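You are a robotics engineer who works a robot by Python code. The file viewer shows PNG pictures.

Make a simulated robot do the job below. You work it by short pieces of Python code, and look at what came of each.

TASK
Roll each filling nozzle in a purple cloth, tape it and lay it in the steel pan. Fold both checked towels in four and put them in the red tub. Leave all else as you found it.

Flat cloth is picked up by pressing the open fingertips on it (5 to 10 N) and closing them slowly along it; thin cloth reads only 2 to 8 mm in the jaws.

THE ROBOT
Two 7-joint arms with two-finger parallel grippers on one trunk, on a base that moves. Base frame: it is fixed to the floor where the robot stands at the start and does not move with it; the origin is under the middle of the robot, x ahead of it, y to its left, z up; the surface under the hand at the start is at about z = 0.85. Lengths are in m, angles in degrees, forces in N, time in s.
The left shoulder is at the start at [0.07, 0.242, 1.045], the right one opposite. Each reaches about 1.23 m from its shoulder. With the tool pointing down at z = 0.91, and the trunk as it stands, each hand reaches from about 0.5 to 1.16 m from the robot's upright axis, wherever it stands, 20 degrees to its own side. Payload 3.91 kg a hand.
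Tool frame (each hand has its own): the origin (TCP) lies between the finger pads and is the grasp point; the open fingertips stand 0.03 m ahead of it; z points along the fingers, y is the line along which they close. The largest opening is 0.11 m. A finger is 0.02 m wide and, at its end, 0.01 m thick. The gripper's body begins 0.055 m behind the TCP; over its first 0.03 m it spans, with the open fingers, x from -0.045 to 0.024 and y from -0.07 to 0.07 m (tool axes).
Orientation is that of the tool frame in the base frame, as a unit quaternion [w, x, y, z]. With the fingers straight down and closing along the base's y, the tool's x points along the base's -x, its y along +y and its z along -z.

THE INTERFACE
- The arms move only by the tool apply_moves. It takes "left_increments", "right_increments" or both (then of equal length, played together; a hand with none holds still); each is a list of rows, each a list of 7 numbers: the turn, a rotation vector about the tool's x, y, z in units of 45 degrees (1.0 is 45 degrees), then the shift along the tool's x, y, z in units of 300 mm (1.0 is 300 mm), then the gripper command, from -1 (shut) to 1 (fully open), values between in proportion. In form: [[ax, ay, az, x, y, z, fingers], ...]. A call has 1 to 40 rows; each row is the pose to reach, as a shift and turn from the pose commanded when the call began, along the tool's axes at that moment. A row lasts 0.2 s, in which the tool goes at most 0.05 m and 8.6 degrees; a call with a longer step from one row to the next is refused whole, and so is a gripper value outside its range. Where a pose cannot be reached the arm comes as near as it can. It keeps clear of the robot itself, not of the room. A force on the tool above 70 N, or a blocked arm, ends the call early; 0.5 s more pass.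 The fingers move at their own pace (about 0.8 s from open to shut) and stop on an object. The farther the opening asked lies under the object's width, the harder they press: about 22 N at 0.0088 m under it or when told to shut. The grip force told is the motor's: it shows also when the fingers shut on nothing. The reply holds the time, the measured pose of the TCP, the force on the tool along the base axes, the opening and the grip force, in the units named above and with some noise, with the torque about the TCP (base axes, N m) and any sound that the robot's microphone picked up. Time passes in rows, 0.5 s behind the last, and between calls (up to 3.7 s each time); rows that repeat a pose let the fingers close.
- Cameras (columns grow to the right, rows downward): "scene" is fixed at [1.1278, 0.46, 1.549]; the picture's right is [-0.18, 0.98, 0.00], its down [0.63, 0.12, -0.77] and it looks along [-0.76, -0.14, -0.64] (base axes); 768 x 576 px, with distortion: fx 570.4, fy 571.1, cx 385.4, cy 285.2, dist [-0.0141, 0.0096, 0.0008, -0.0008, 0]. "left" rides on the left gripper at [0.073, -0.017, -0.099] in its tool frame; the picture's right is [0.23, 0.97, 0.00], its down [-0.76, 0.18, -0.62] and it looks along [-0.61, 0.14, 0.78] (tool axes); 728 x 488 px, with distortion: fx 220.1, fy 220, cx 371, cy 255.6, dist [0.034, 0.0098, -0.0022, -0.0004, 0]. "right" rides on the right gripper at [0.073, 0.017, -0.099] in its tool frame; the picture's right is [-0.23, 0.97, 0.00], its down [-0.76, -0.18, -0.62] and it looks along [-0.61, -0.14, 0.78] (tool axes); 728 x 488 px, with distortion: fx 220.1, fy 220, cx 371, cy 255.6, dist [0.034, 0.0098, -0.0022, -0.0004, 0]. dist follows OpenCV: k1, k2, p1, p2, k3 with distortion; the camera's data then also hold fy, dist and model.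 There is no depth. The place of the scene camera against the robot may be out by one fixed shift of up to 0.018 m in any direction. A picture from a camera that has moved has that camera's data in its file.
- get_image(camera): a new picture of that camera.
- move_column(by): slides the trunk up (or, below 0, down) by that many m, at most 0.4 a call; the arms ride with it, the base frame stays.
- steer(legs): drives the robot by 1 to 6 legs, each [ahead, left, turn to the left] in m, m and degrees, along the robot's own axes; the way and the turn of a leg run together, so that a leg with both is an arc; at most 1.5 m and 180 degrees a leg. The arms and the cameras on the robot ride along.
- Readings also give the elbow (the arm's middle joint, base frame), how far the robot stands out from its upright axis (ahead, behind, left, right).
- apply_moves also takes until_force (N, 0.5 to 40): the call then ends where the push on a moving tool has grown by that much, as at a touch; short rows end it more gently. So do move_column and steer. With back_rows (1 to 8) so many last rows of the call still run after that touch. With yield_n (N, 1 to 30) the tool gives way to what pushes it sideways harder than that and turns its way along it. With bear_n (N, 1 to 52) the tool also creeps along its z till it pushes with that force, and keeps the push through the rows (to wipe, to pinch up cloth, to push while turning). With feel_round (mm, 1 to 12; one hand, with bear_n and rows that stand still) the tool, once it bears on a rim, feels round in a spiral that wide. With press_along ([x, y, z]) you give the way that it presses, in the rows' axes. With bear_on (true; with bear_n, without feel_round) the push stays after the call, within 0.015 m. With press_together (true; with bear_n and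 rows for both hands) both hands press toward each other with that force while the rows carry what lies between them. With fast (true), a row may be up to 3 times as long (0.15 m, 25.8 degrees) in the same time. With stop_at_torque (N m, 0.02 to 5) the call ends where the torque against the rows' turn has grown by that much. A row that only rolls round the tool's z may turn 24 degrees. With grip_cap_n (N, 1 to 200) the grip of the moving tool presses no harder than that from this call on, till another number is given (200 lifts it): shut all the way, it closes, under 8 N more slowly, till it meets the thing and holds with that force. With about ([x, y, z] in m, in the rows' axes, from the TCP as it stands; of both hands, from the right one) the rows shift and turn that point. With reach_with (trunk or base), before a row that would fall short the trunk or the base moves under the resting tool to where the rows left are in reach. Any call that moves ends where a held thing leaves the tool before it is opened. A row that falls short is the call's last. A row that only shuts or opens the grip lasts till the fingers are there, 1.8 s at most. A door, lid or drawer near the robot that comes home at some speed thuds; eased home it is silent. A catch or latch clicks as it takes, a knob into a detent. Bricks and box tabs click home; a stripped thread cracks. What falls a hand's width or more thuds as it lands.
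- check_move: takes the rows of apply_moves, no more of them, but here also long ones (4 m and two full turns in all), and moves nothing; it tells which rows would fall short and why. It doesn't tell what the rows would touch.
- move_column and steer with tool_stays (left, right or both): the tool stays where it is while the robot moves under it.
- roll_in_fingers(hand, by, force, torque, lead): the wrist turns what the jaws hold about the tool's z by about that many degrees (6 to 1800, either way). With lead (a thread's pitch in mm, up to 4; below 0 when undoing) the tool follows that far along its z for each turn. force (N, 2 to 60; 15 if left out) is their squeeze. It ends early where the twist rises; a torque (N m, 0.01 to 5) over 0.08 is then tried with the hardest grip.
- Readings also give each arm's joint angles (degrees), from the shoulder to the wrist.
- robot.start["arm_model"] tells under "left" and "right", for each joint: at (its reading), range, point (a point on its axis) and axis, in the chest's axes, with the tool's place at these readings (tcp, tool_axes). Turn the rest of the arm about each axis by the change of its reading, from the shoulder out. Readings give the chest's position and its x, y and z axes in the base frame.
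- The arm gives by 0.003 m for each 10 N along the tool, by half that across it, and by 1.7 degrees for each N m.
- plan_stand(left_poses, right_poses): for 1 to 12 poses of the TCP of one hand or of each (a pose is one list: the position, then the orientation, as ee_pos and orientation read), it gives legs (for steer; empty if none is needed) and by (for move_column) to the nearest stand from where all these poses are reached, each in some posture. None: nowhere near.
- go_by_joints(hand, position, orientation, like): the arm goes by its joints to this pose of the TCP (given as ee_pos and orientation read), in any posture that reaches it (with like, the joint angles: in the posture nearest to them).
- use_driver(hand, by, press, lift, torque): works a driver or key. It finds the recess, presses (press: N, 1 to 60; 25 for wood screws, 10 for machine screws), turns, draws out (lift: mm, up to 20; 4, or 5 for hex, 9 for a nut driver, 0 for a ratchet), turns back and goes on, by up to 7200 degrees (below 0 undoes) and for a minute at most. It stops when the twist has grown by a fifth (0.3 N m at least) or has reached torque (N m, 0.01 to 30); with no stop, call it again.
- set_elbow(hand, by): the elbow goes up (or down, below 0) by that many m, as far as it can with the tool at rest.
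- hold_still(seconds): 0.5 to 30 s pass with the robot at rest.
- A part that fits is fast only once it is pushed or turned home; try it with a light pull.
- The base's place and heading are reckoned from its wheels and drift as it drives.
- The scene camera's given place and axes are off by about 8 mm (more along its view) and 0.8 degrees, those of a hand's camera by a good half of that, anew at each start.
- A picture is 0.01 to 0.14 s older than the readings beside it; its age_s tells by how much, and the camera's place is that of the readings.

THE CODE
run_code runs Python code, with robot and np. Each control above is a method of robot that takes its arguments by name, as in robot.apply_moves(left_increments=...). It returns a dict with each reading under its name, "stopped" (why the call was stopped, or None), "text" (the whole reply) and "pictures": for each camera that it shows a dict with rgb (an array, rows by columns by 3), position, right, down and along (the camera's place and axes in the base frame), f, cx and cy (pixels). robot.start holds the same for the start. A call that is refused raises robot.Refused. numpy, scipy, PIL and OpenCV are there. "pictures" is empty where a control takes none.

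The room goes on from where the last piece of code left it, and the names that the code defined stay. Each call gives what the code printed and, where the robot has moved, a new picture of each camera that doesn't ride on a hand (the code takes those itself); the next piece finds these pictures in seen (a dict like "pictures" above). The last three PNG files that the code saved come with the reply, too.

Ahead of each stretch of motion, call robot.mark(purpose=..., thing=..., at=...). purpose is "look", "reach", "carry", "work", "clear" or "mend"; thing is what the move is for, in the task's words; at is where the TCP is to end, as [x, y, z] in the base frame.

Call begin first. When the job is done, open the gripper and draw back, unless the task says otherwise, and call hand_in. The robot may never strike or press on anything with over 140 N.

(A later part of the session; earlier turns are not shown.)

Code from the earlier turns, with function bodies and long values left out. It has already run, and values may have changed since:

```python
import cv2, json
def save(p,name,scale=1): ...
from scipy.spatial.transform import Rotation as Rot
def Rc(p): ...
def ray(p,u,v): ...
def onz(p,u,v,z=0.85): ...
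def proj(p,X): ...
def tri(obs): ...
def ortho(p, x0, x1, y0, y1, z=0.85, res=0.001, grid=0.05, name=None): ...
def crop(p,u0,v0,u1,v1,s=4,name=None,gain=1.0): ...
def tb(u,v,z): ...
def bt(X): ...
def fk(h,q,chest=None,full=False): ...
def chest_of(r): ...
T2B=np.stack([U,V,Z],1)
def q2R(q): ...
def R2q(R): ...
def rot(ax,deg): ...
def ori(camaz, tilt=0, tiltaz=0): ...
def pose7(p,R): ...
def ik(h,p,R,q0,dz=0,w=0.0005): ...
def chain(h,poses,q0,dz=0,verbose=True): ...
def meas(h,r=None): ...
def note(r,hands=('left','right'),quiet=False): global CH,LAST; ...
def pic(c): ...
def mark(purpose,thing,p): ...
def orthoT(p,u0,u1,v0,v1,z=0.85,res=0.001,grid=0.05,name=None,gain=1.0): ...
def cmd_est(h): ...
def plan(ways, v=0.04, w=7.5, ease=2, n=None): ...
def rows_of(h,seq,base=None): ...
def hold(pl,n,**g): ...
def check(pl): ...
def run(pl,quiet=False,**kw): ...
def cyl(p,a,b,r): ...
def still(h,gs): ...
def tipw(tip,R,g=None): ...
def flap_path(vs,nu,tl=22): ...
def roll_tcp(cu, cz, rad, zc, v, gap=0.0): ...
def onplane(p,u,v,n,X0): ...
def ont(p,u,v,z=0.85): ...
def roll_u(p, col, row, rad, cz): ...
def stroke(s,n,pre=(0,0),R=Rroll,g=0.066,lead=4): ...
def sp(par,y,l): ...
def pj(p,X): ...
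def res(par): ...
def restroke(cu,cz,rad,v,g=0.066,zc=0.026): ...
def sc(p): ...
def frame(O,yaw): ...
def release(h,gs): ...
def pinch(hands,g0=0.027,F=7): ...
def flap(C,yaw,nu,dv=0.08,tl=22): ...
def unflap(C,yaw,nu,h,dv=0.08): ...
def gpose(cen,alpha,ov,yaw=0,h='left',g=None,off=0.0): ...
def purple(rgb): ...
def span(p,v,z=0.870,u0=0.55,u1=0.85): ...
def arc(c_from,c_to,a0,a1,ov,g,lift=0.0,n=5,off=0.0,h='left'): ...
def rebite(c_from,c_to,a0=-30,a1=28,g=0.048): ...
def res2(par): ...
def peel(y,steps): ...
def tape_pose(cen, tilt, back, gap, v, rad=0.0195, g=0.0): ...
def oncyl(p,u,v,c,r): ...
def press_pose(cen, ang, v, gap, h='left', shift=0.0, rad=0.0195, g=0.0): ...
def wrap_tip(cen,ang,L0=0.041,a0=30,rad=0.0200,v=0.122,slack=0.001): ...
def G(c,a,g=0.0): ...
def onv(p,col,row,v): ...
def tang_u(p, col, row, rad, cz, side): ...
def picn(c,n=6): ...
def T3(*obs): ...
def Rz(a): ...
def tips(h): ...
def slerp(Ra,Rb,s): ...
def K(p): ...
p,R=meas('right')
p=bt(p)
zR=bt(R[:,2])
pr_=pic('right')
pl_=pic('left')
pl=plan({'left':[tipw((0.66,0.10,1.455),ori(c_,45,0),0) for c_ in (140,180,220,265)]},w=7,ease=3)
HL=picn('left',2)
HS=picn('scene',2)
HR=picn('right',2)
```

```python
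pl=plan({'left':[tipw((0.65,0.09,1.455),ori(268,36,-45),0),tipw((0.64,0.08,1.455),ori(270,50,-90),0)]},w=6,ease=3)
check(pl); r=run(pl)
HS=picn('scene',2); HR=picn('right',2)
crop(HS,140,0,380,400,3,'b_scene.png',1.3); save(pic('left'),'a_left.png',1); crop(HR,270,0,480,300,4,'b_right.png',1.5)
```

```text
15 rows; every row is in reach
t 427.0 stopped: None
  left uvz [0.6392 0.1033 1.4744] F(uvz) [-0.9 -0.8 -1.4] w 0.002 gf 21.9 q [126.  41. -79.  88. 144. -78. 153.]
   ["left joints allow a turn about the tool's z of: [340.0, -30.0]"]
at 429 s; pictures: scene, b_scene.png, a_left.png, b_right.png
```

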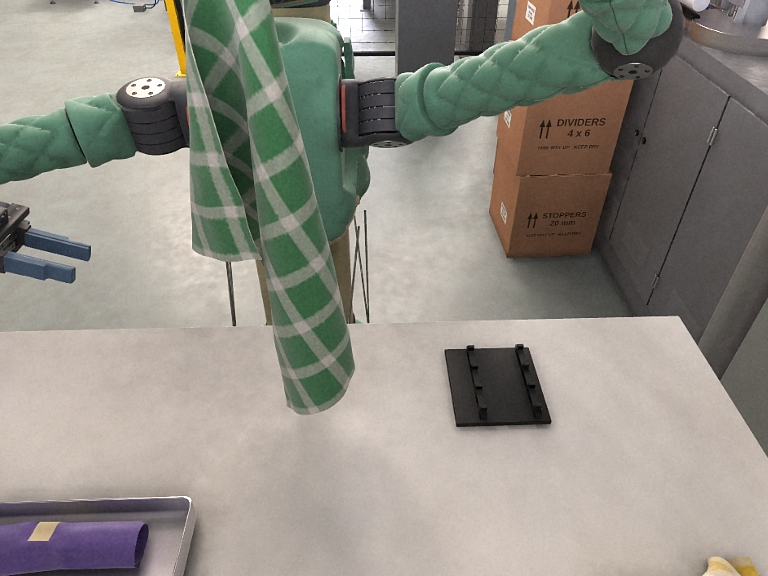

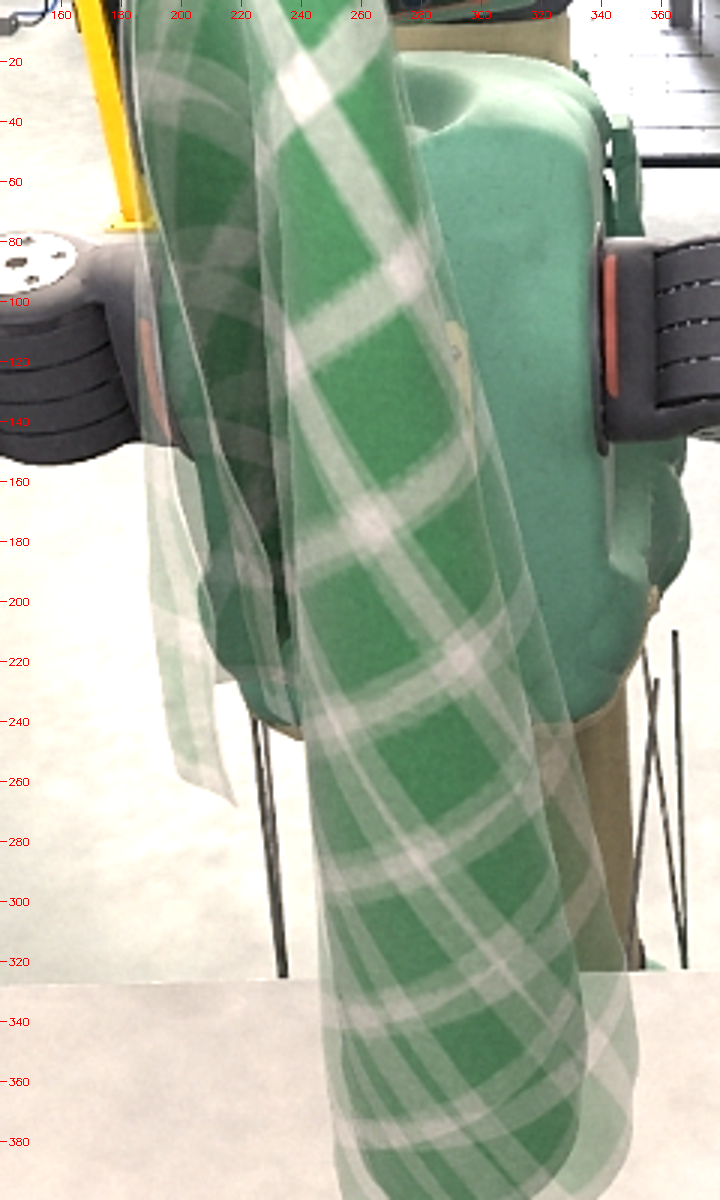

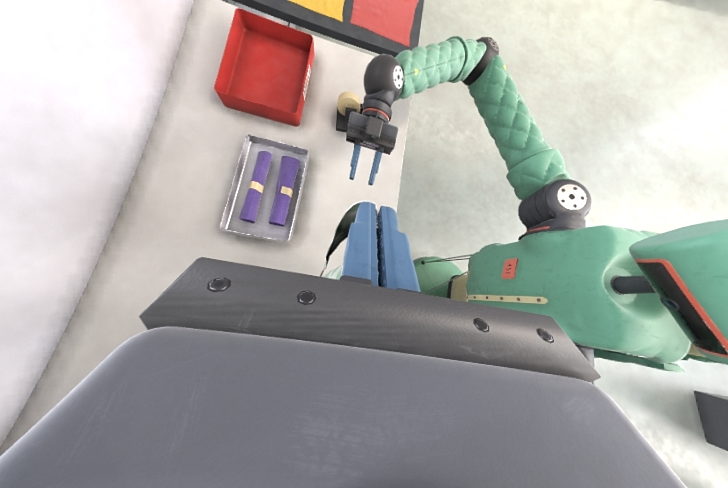

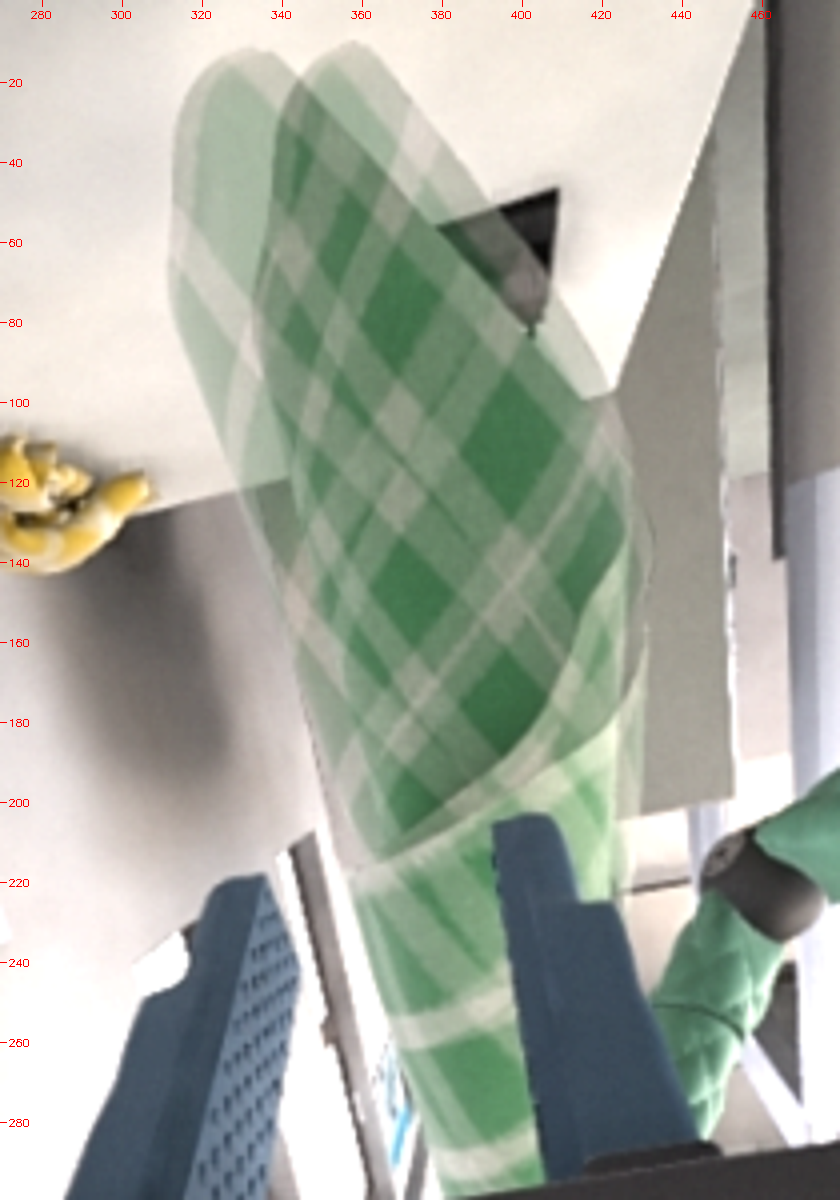

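```python
def settle(n=12,box=(140,380,0,430)):
    prev=pic('scene')
    for i in range(n):
        cur=pic('scene'); d_=np.abs(cv2.GaussianBlur(cur['rgb'].astype(np.float32)-prev['rgb'].astype(np.float32),(0,0),1.2))[box[2]:box[3],box[0]:box[1]].mean(2)
        k_=int((d_>18).sum()); print(round(cur['t'],1),k_,end='; '); prev=cur
        if k_<60: break
    return cur
HS=settle(); HR=pic('right'); HL=pic('left')
crop(HS,140,0,380,430,3,'b_scene.png',1.3); crop(HR,270,0,480,300,4,'b_right.png',1.5)
```

```text
427.0 7238; 427.0 4170; 427.0 854; 427.0 4737; 427.0 9713; 427.0 7884; 427.0 3419; 427.0 80; 427.0 0;
at 436 s; pictures: b_scene.png, b_right.png
```

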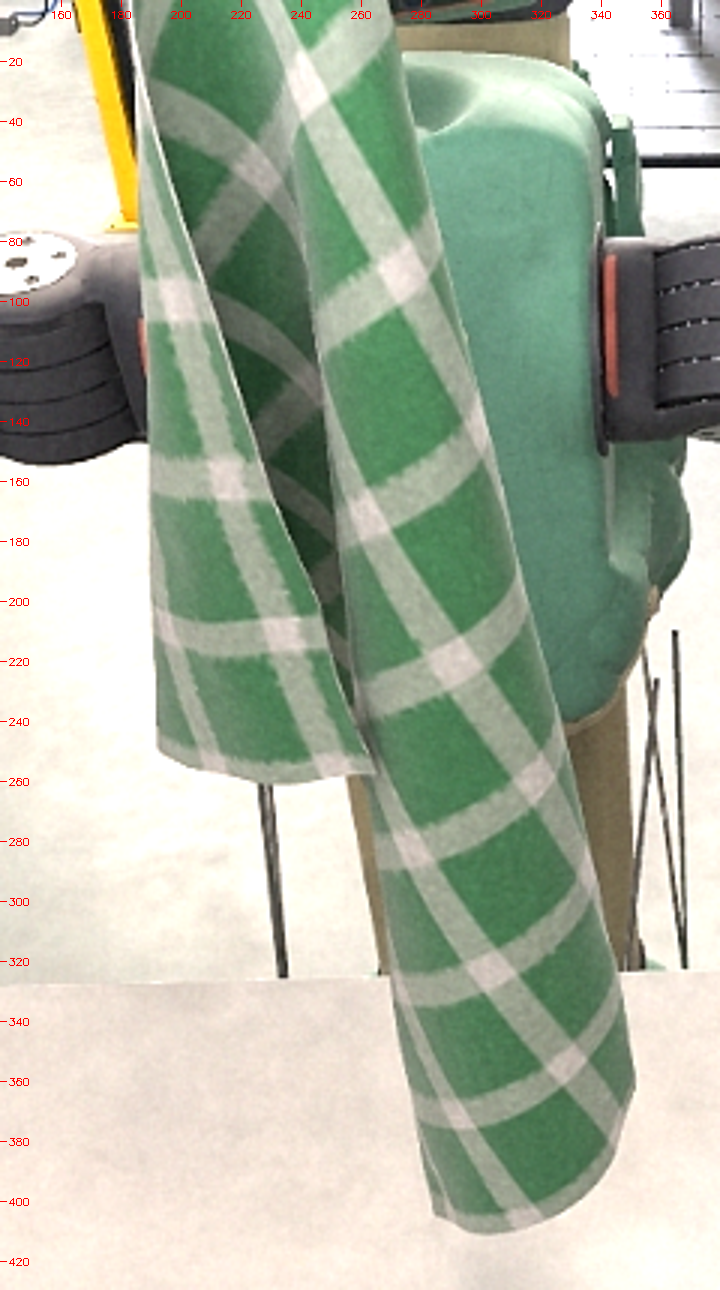

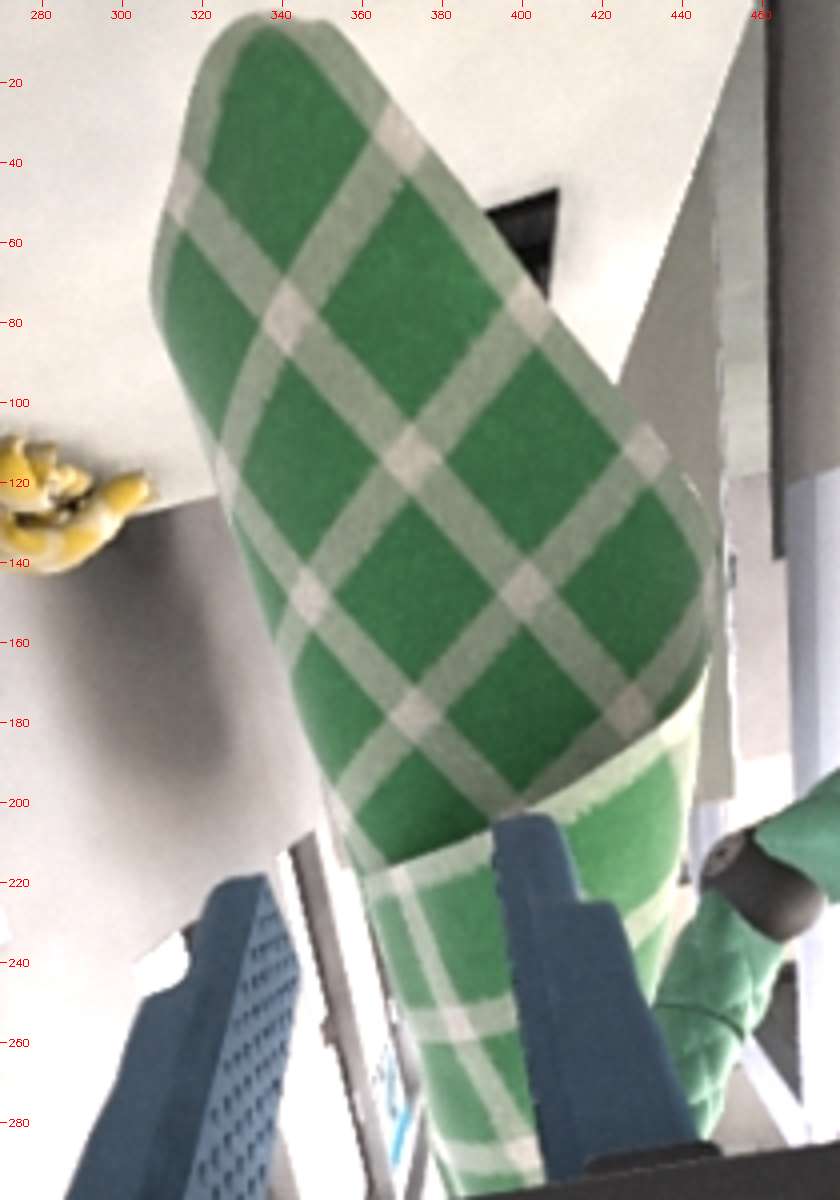

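```python
HS=picn('scene',3); HR=picn('right',3); S_=sc(HS)
crop(HS,180,180,290,290,8,'b_scene.png',1.3); crop(HR,340,150,460,300,7,'b_right.png',1.5)
for nm,o in dict(D=(264,257,360,219),x1=(251,255,370,219),x2=(210,255,402,204),x1up=(235,211,384,255),body1=(277,283,347,149),body2=(303,323,325,116)).items():
    print(nm,T3((S_,o[0],o[1]),(HR,o[2],o[3])))
```

```text
D (array([0.687 , 0.0942, 1.1505]), [0.005, 0.005])
x1 (array([0.6698, 0.0759, 1.1463]), [0.0006, 0.0006])
x2 (array([0.619 , 0.0109, 1.117 ]), [0.0051, 0.0051])
x1up (array([0.6576, 0.0636, 1.2043]), [0.0034, 0.0034])
body1 (array([0.6658, 0.0896, 1.0604]), [0.0316, 0.0316])
body2 (array([0.6894, 0.1146, 1.0085]), [0.0351, 0.0351])
at 436 s; pictures: b_scene.png, b_right.png
```

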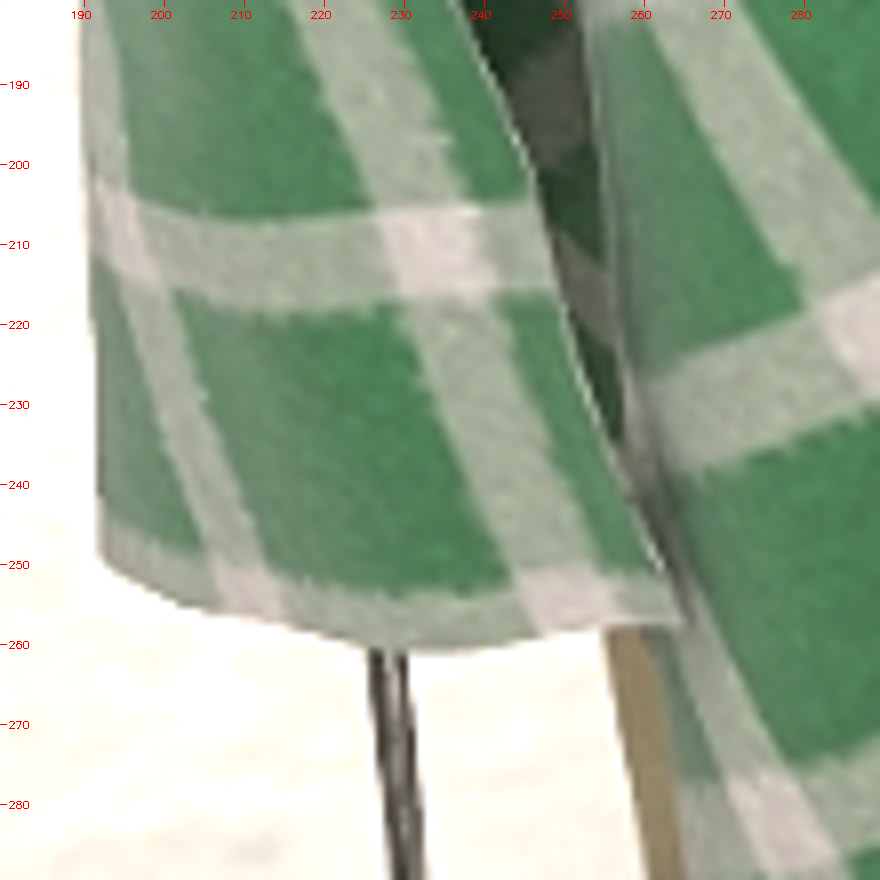

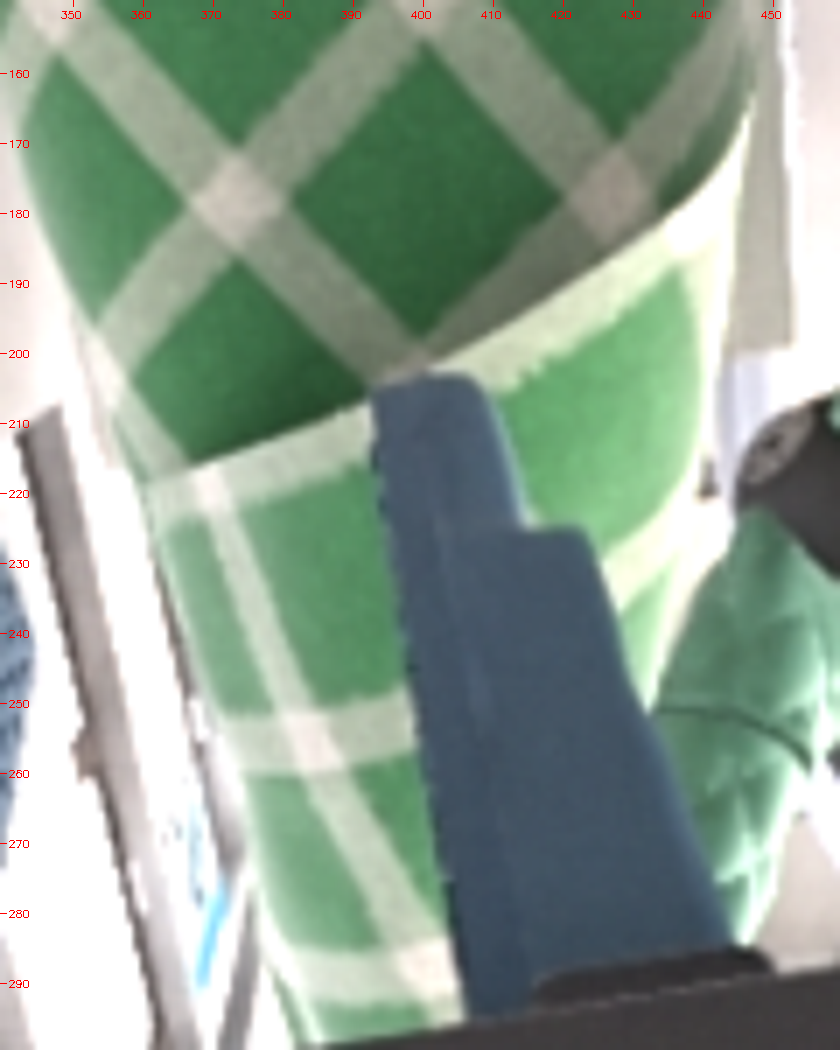

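```python
print([(j['range']) for j in robot.start['arm_model']['left']['joints']] if 'joints' in robot.start['arm_model']['left'] else robot.start['arm_model']['left'])
pl=plan({'left':[tipw((0.64,0.08,1.455),ori(270,0,0),0)]},w=5,ease=3); check(pl)
```

```text
{'at': [-60.48, 83.88, 86.81, 104.59, 93.52, -115.77, 9.34], 'range': [[-66.0, 170.0], [-23.0, 147.0], [-147.0, 147.0], [2.0, 144.0], [-164.0, 164.0], [-115.0, 115.0], [-172.0, 172.0]], 'point': [[0.0621, 0.1514, 0.0019], [0.0621, 0.238, 0.0022], [0.0471, 0.3993, -0.0057], [0.0451, 0.7797, -0.0076], [0.1911, 0.7926, 0.0661], [0.4907, 0.7419, 0.2174], [0.4914, 0.7423, 0.1624]], 'axis': [[0.0, -1.0, -0.0043], [0.4993, 0.0037, -0.8664], [0.0924, -0.9945, 0.0489], [0.4507, -0.0021, -0.8927], [-0.8826, 0.1493, -0.4459], [-0.1617, -0.9868, -0.0105], [-0.0139, -0.0083, 0.9999]], 'slides': [False, False, False, False, False, False, False], 'tcp': [0.4933, 0.7435, 0.0274], 'tool_axes': [[-0.9999, -0.0005, -0.0139], [-0.0006, 1.0, 0.0083], [0.0139, 0.0083, -0.9999]]}
13 rows; every row is in reach
at 436 s; pictures: scene
```

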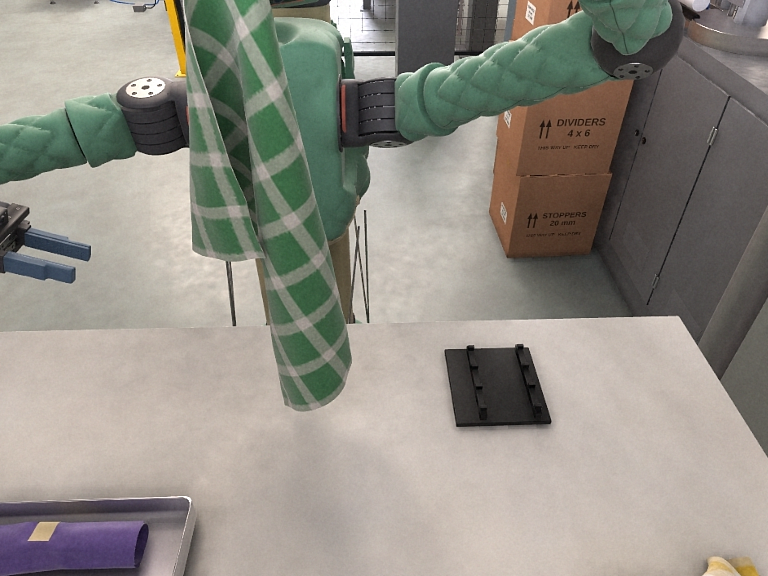

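```python
pl=plan({'left':[tipw((0.64,0.08,1.425),ori(270,0,0),0)]},w=4.5,ease=3)
r=run(pl)
HS=settle(); HR=pic('right'); HL=pic('left')
crop(HS,140,0,380,460,3,'b_scene.png',1.3); crop(HR,270,0,480,300,4,'b_right.png',1.5); save(HL,'a_left.png',1)
```

```text
t 440.4 stopped: None
  left uvz [0.6401 0.0795 1.4553] F(uvz) [-0.6 -0.2 -0.8] w 0.002 gf 22.4 q [ 144.   25. -103.   78.  136. -110.  146.]
   ["left joints allow a turn about the tool's z of: [320.0, -50.0]"]
440.4 626; 440.4 418; 440.4 8;
at 442 s; pictures: scene, b_scene.png, b_right.png, a_left.png
```

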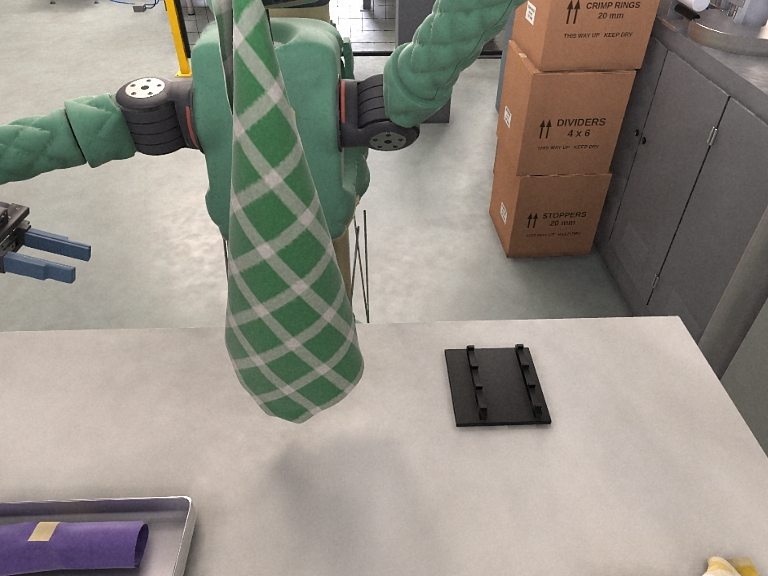

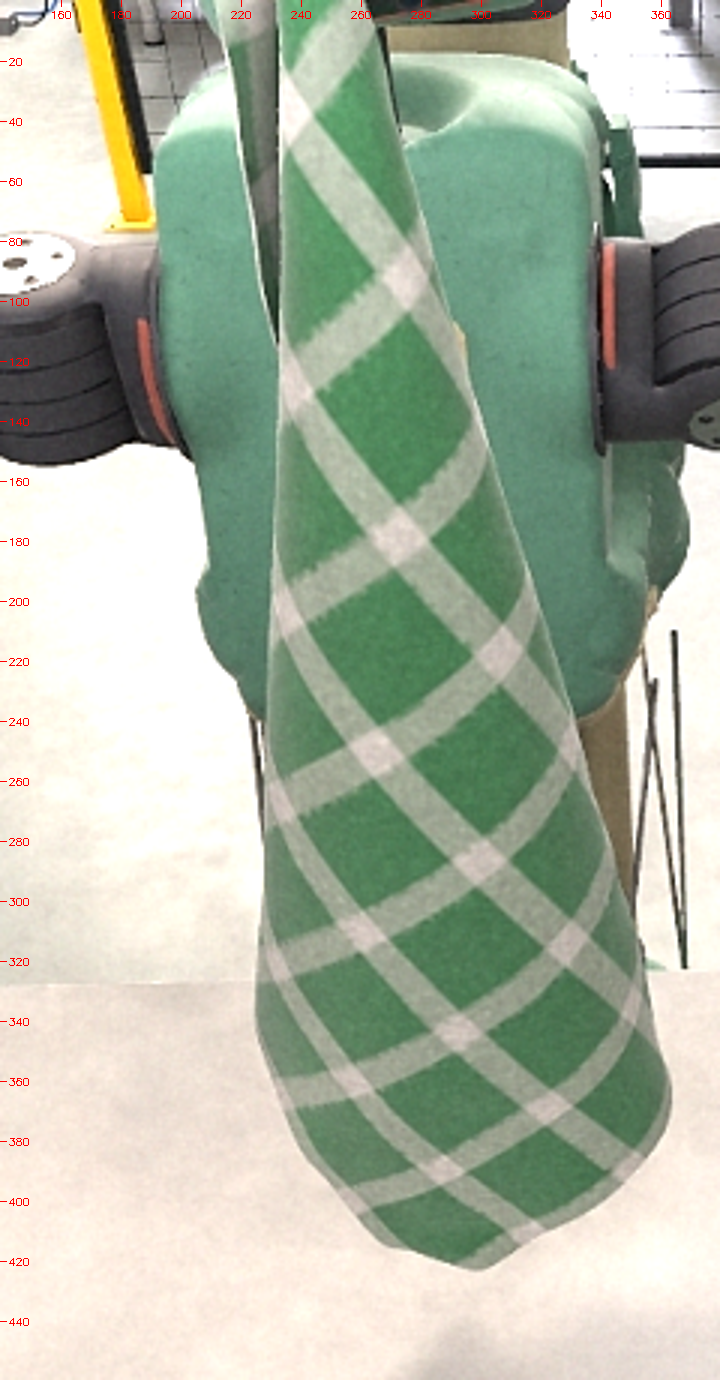

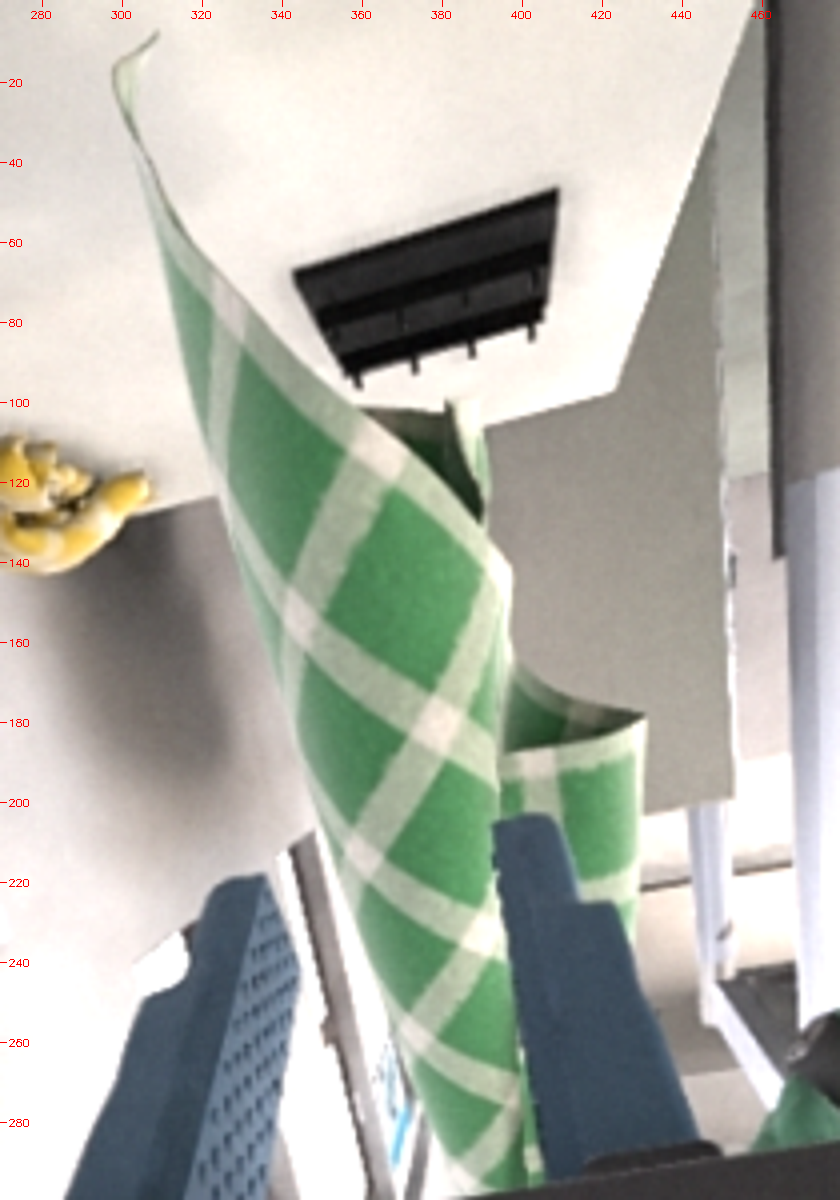

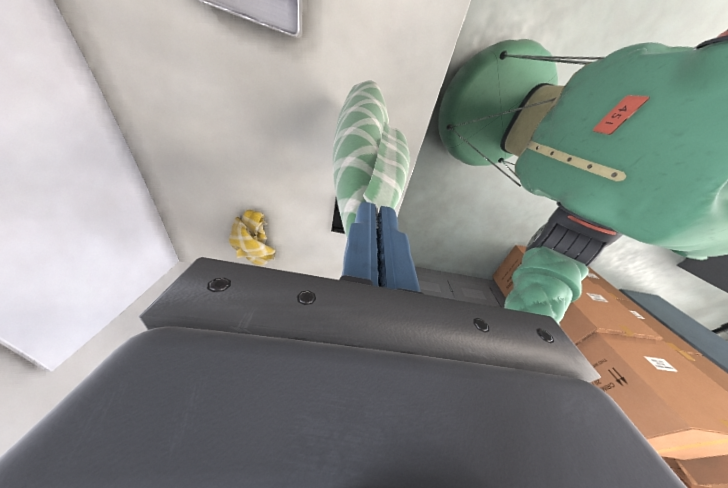

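```python
ways=[tipw((0.64,0.09,1.45),ori(c_,0,0),0) for c_ in (225,180,135,90)]+[tipw((0.64,0.10,1.45),ori(45,15,-45),0),tipw((0.64,0.10,1.45),ori(0,35,-90),0)]
pl=plan({'left':ways,'right':[(None,None,None)]*3+[tipw((0.64,-0.14,1.07),ori(-90,72,88),0.036),tipw((0.64,-0.13,1.02),ori(-90,74,88),0.036),tipw((0.64,-0.12,1.0),ori(-90,75,88),0.036)]},w=7.5,ease=4)
print(len(pl['left'])); print(robot.check_move(left_increments=rows_of('left',pl['left'][::2]),right_increments=rows_of('right',pl['right'][::2]))['text'])
```

```text
41
left hand would fall short: row 14, 15, 16, 17, 18, 19, 20, 21 (row 14: joint 3, 5, 7 at its end (1 is at the shoulder); short by 0.002 m and 122.0 degrees; another posture of the arm reaches the last pose; with reach_with the robot looks for a place from which the rows are in reach)
at 442 s; pictures: scene
```

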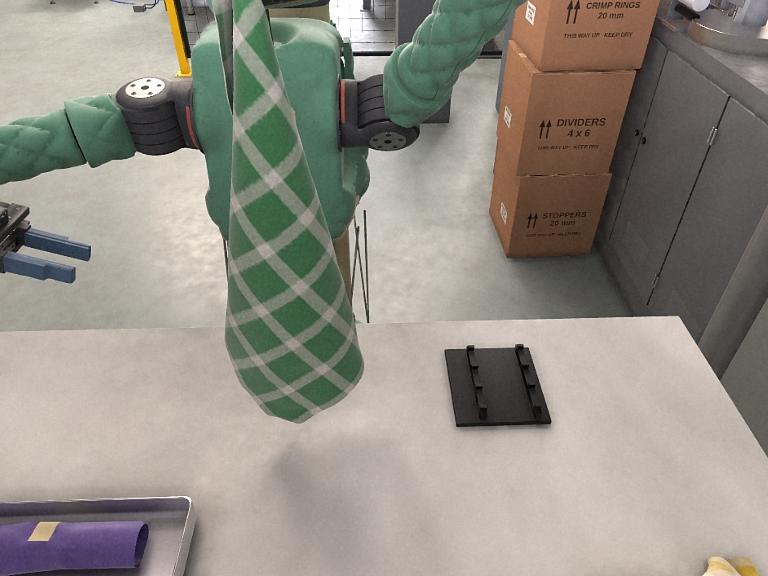

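```python
def rows_of(h,seq,base=None):
    p0,R0=base or cmd_est(h); rows=[]; prev=np.zeros(3)
    for p,R,g in seq:
        rv=Rot.from_matrix(R0.T@R).as_rotvec(); n_=np.linalg.norm(rv)
        if n_>1e-6:
            alt=rv*(1-2*np.pi/n_)
            if np.linalg.norm(alt-prev)<np.linalg.norm(rv-prev): rv=alt
        prev=rv
        rows.append([float(x) for x in np.r_[np.degrees(rv)/45,R0.T@(T2B@p-p0)/0.3,np.clip(g/0.055-1,-1,1)]])
    return rows
def check(pl):
    m=len(next(iter(pl.values()))); idx=np.unique(np.linspace(0,m-1,min(m,40)).round().astype(int))
    r=robot.check_move(**{h+'_increments':rows_of(h,[s[i] for i in idx]) for h,s in pl.items()}); print(m,'rows;',r['text']); return 'every row is in reach' in r['text']
pl=plan({'left':ways,'right':[(None,None,None)]*3+[tipw((0.64,-0.14,1.07),ori(-90,72,88),0.036),tipw((0.64,-0.13,1.02),ori(-90,74,88),0.036),tipw((0.64,-0.12,1.0),ori(-90,75,88),0.036)]},w=7.8,ease=4)
if check(pl):
    mark('mend','green checked towel',T2B@ways[-1][0])
    r=run(pl)
    HS=settle(); HR=pic('right'); HL=pic('left')
    crop(HS,140,0,380,460,3,'b_scene.png',1.3); crop(HR,270,40,480,300,4,'b_right.png',1.5); save(HL,'a_left.png',2)
```

```text
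40 rows; every row is in reach
t 449.9 stopped: None
  left uvz [0.6396 0.1166 1.4746] F(uvz) [-1.2 -1.  -1.3] w 0.002 gf 21.7 q [ 124.   36.  -72.   83.  134.  -96. -112.]
  right uvz [ 0.6384 -0.1489  1.0077] F(uvz) [ 0.2 -0.6 -0.8] w 0.0356 gf 0.0 q [ 71.  64. -66. 120. -40.  42. 122.]
   ["left joints allow a turn about the tool's z of: [70.0, -300.0]", "right joints allow a turn about the tool's z of: [100.0, -320.0]"]
449.9 20249; 449.9 13396; 449.9 9364; 449.9 10217; 449.9 8542; 449.9 9668; 449.9 5338; 449.9 3641; 449.9 780; 449.9 5512; 449.9 3615; 449.9 1485;
at 455 s; pictures: scene, b_scene.png, b_right.png, a_left.png
```

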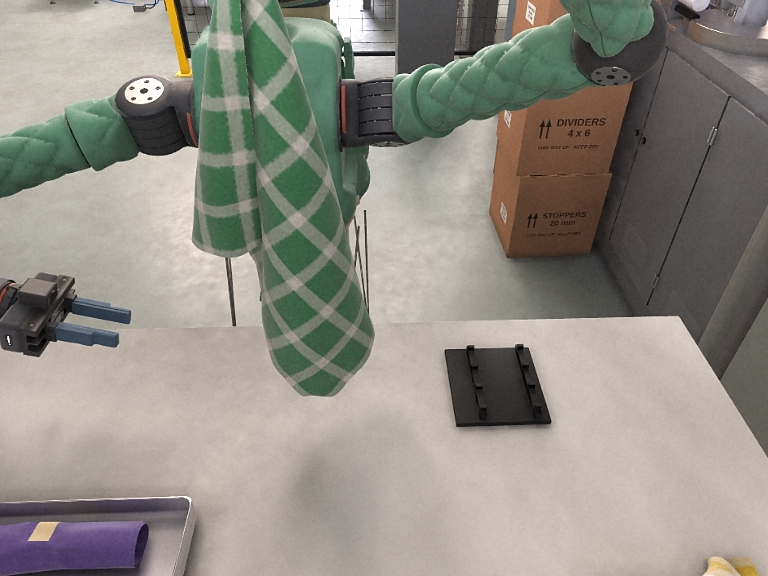

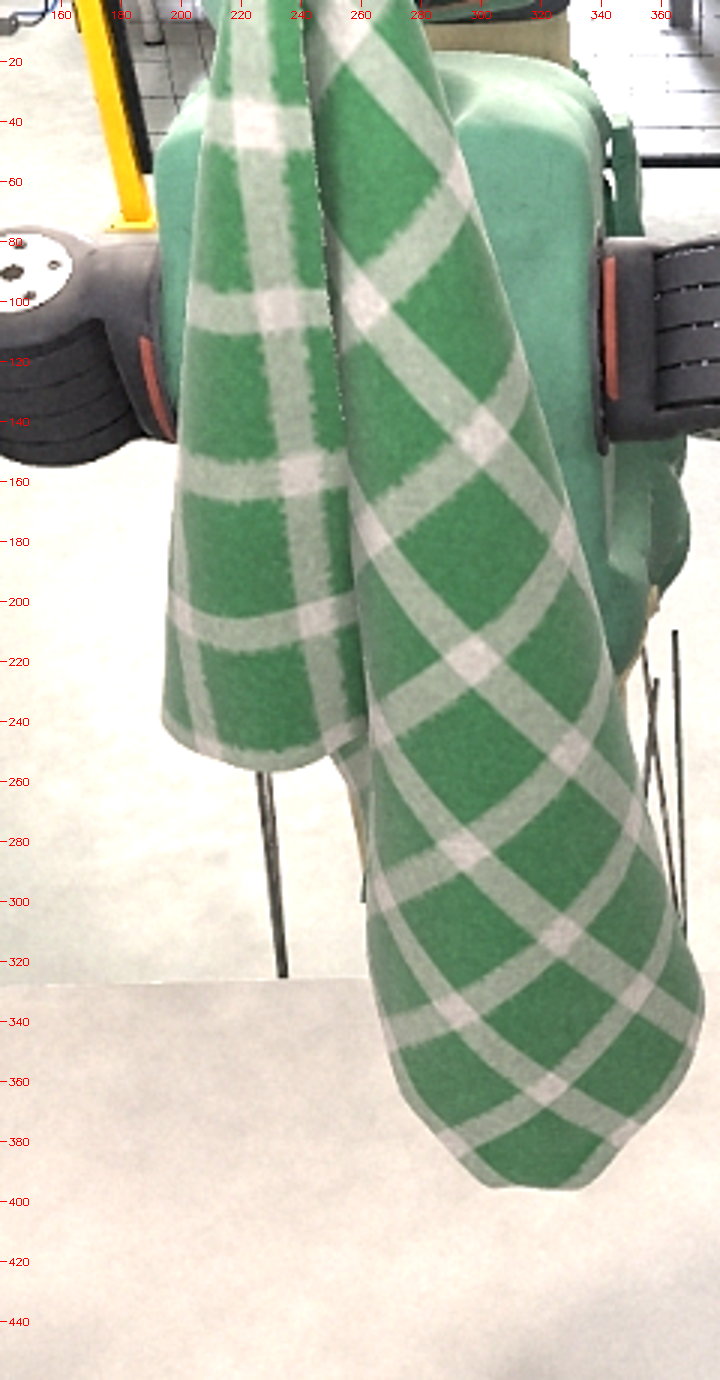

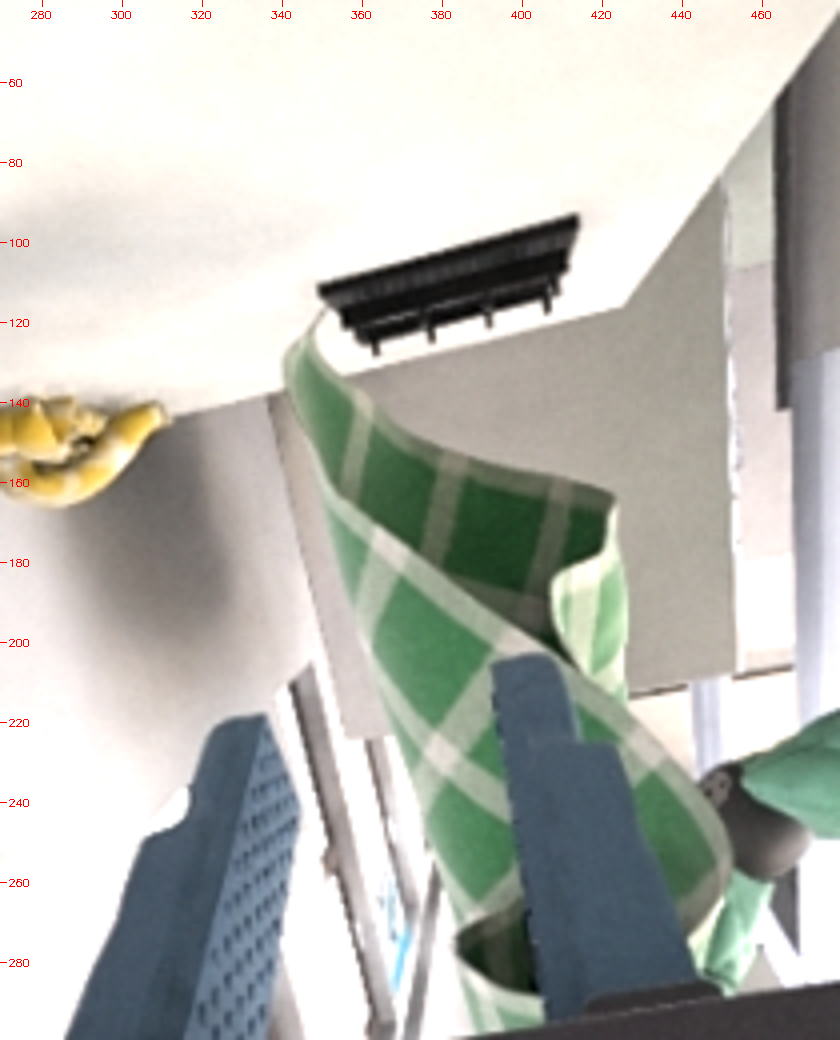

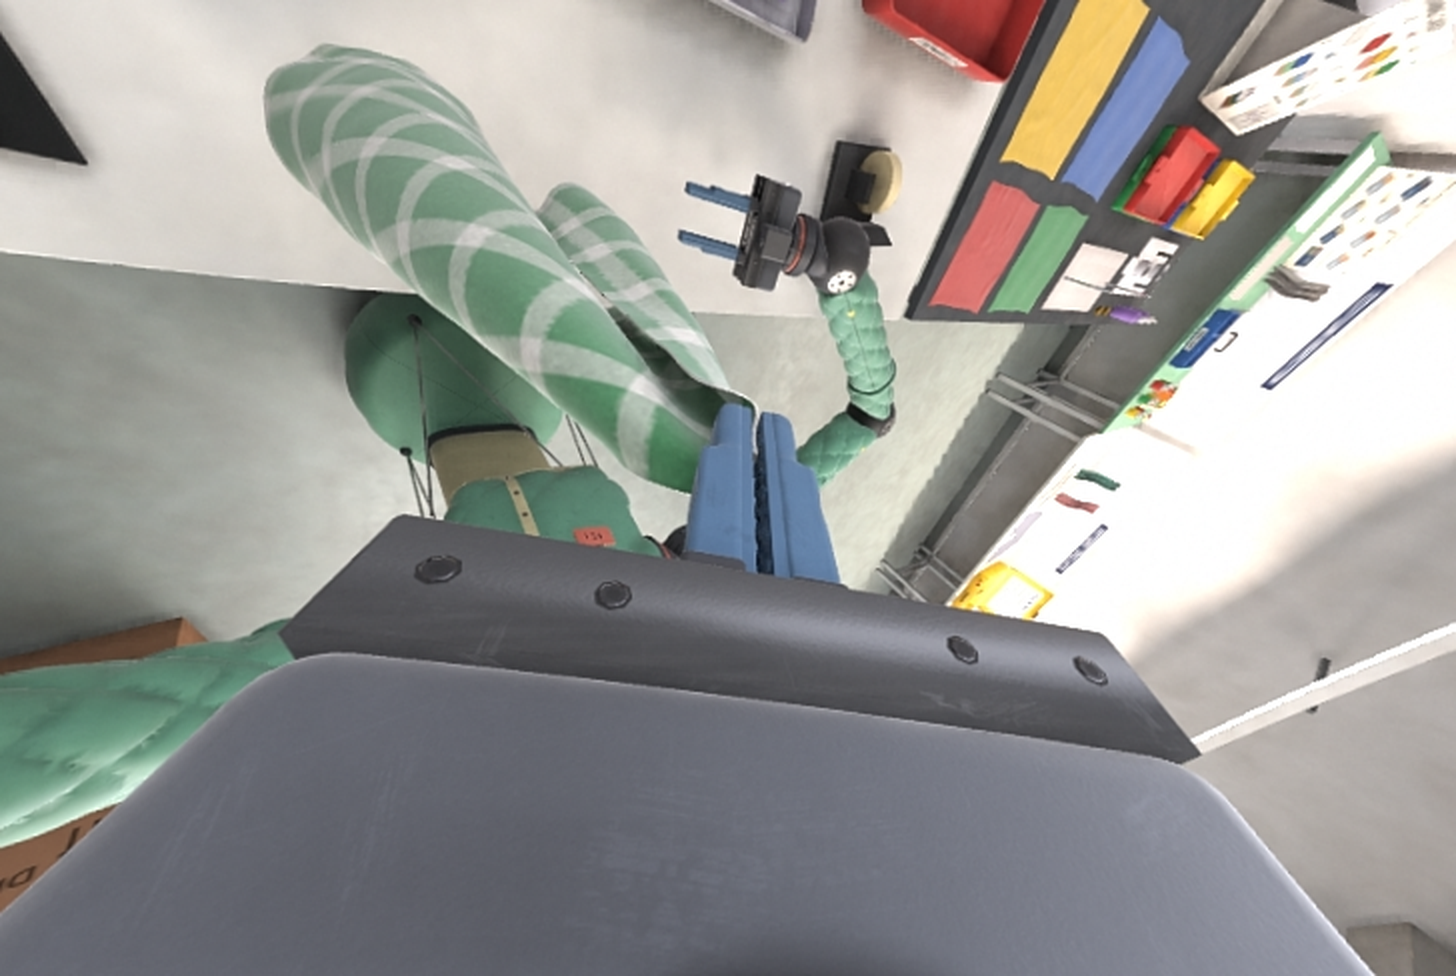

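```python
HS=settle(); HR=picn('right',2); HS=picn('scene',2); HL=pic('left')
crop(HR,370,140,460,250,9,'b_right.png',1.5); crop(HS,230,230,330,340,8,'b_scene.png',1.3); print(tips('left'),tips('right'))
```

```text
449.9 0; [0.6395 0.0995 1.4499] [ 0.6394 -0.1199  0.9999]
at 455 s; pictures: b_right.png, b_scene.png
```

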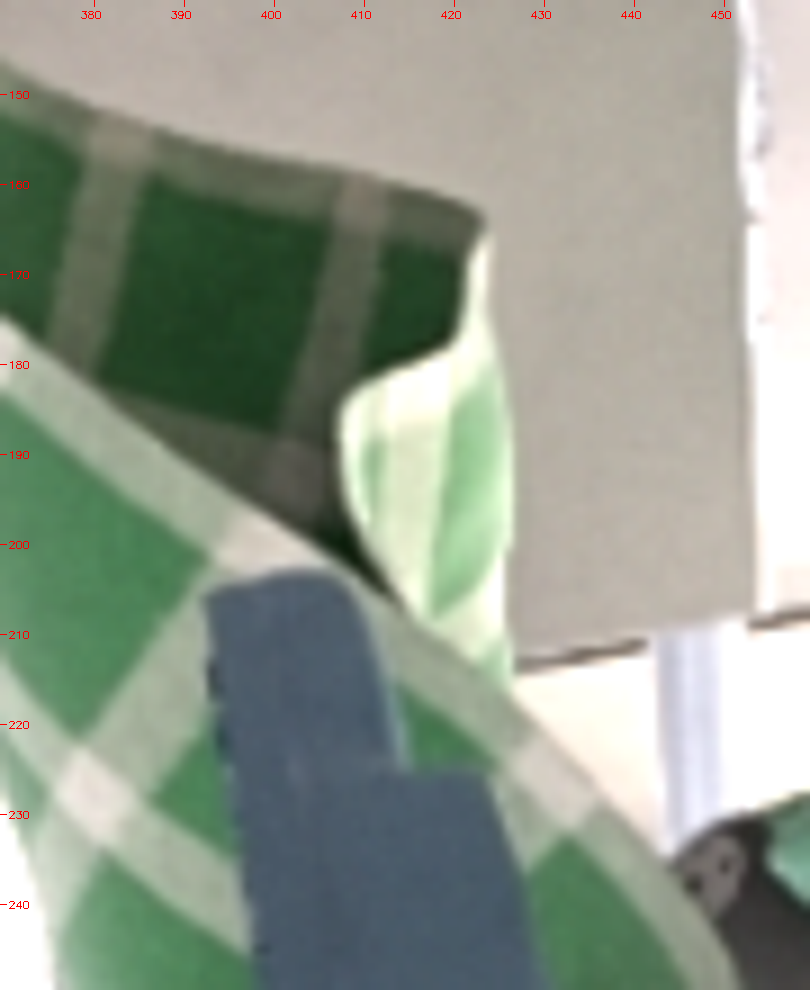

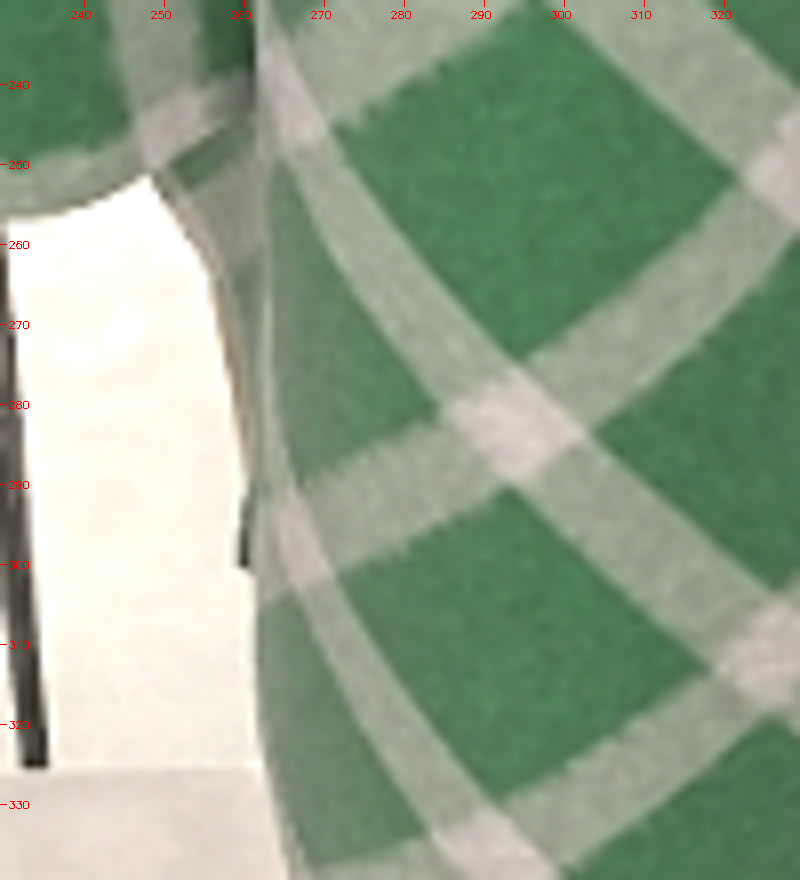

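```python
print([np.round(onv(HR,413,183,v_),3) for v_ in (0.04,0.08,0.12,0.16)])
HR0=HR
Rg=ori(-90,78,90)
pl=plan({'right':[tipw((0.59,-0.01,0.975),Rg,0.045)]},v=0.03,ease=2); r=run(pl)
HR=picn('right',2); crop(HR,280,110,460,290,6,'b_right.png',1.5)
```

```text
[array([0.599, 0.04 , 0.997]), array([0.596, 0.08 , 1.001]), array([0.593, 0.12 , 1.006]), array([0.59 , 0.16 , 1.011])]
t 456.8 stopped: None
  right uvz [ 0.5903 -0.0395  0.9819] F(uvz) [ 0.3 -0.8 -0.9] w 0.0445 gf 0.1 q [ 72.  57. -72. 126. -47.  30. 130.]
   ["right joints allow a turn about the tool's z of: [130.0, -320.0]"]
at 457 s; pictures: scene, b_right.png
```

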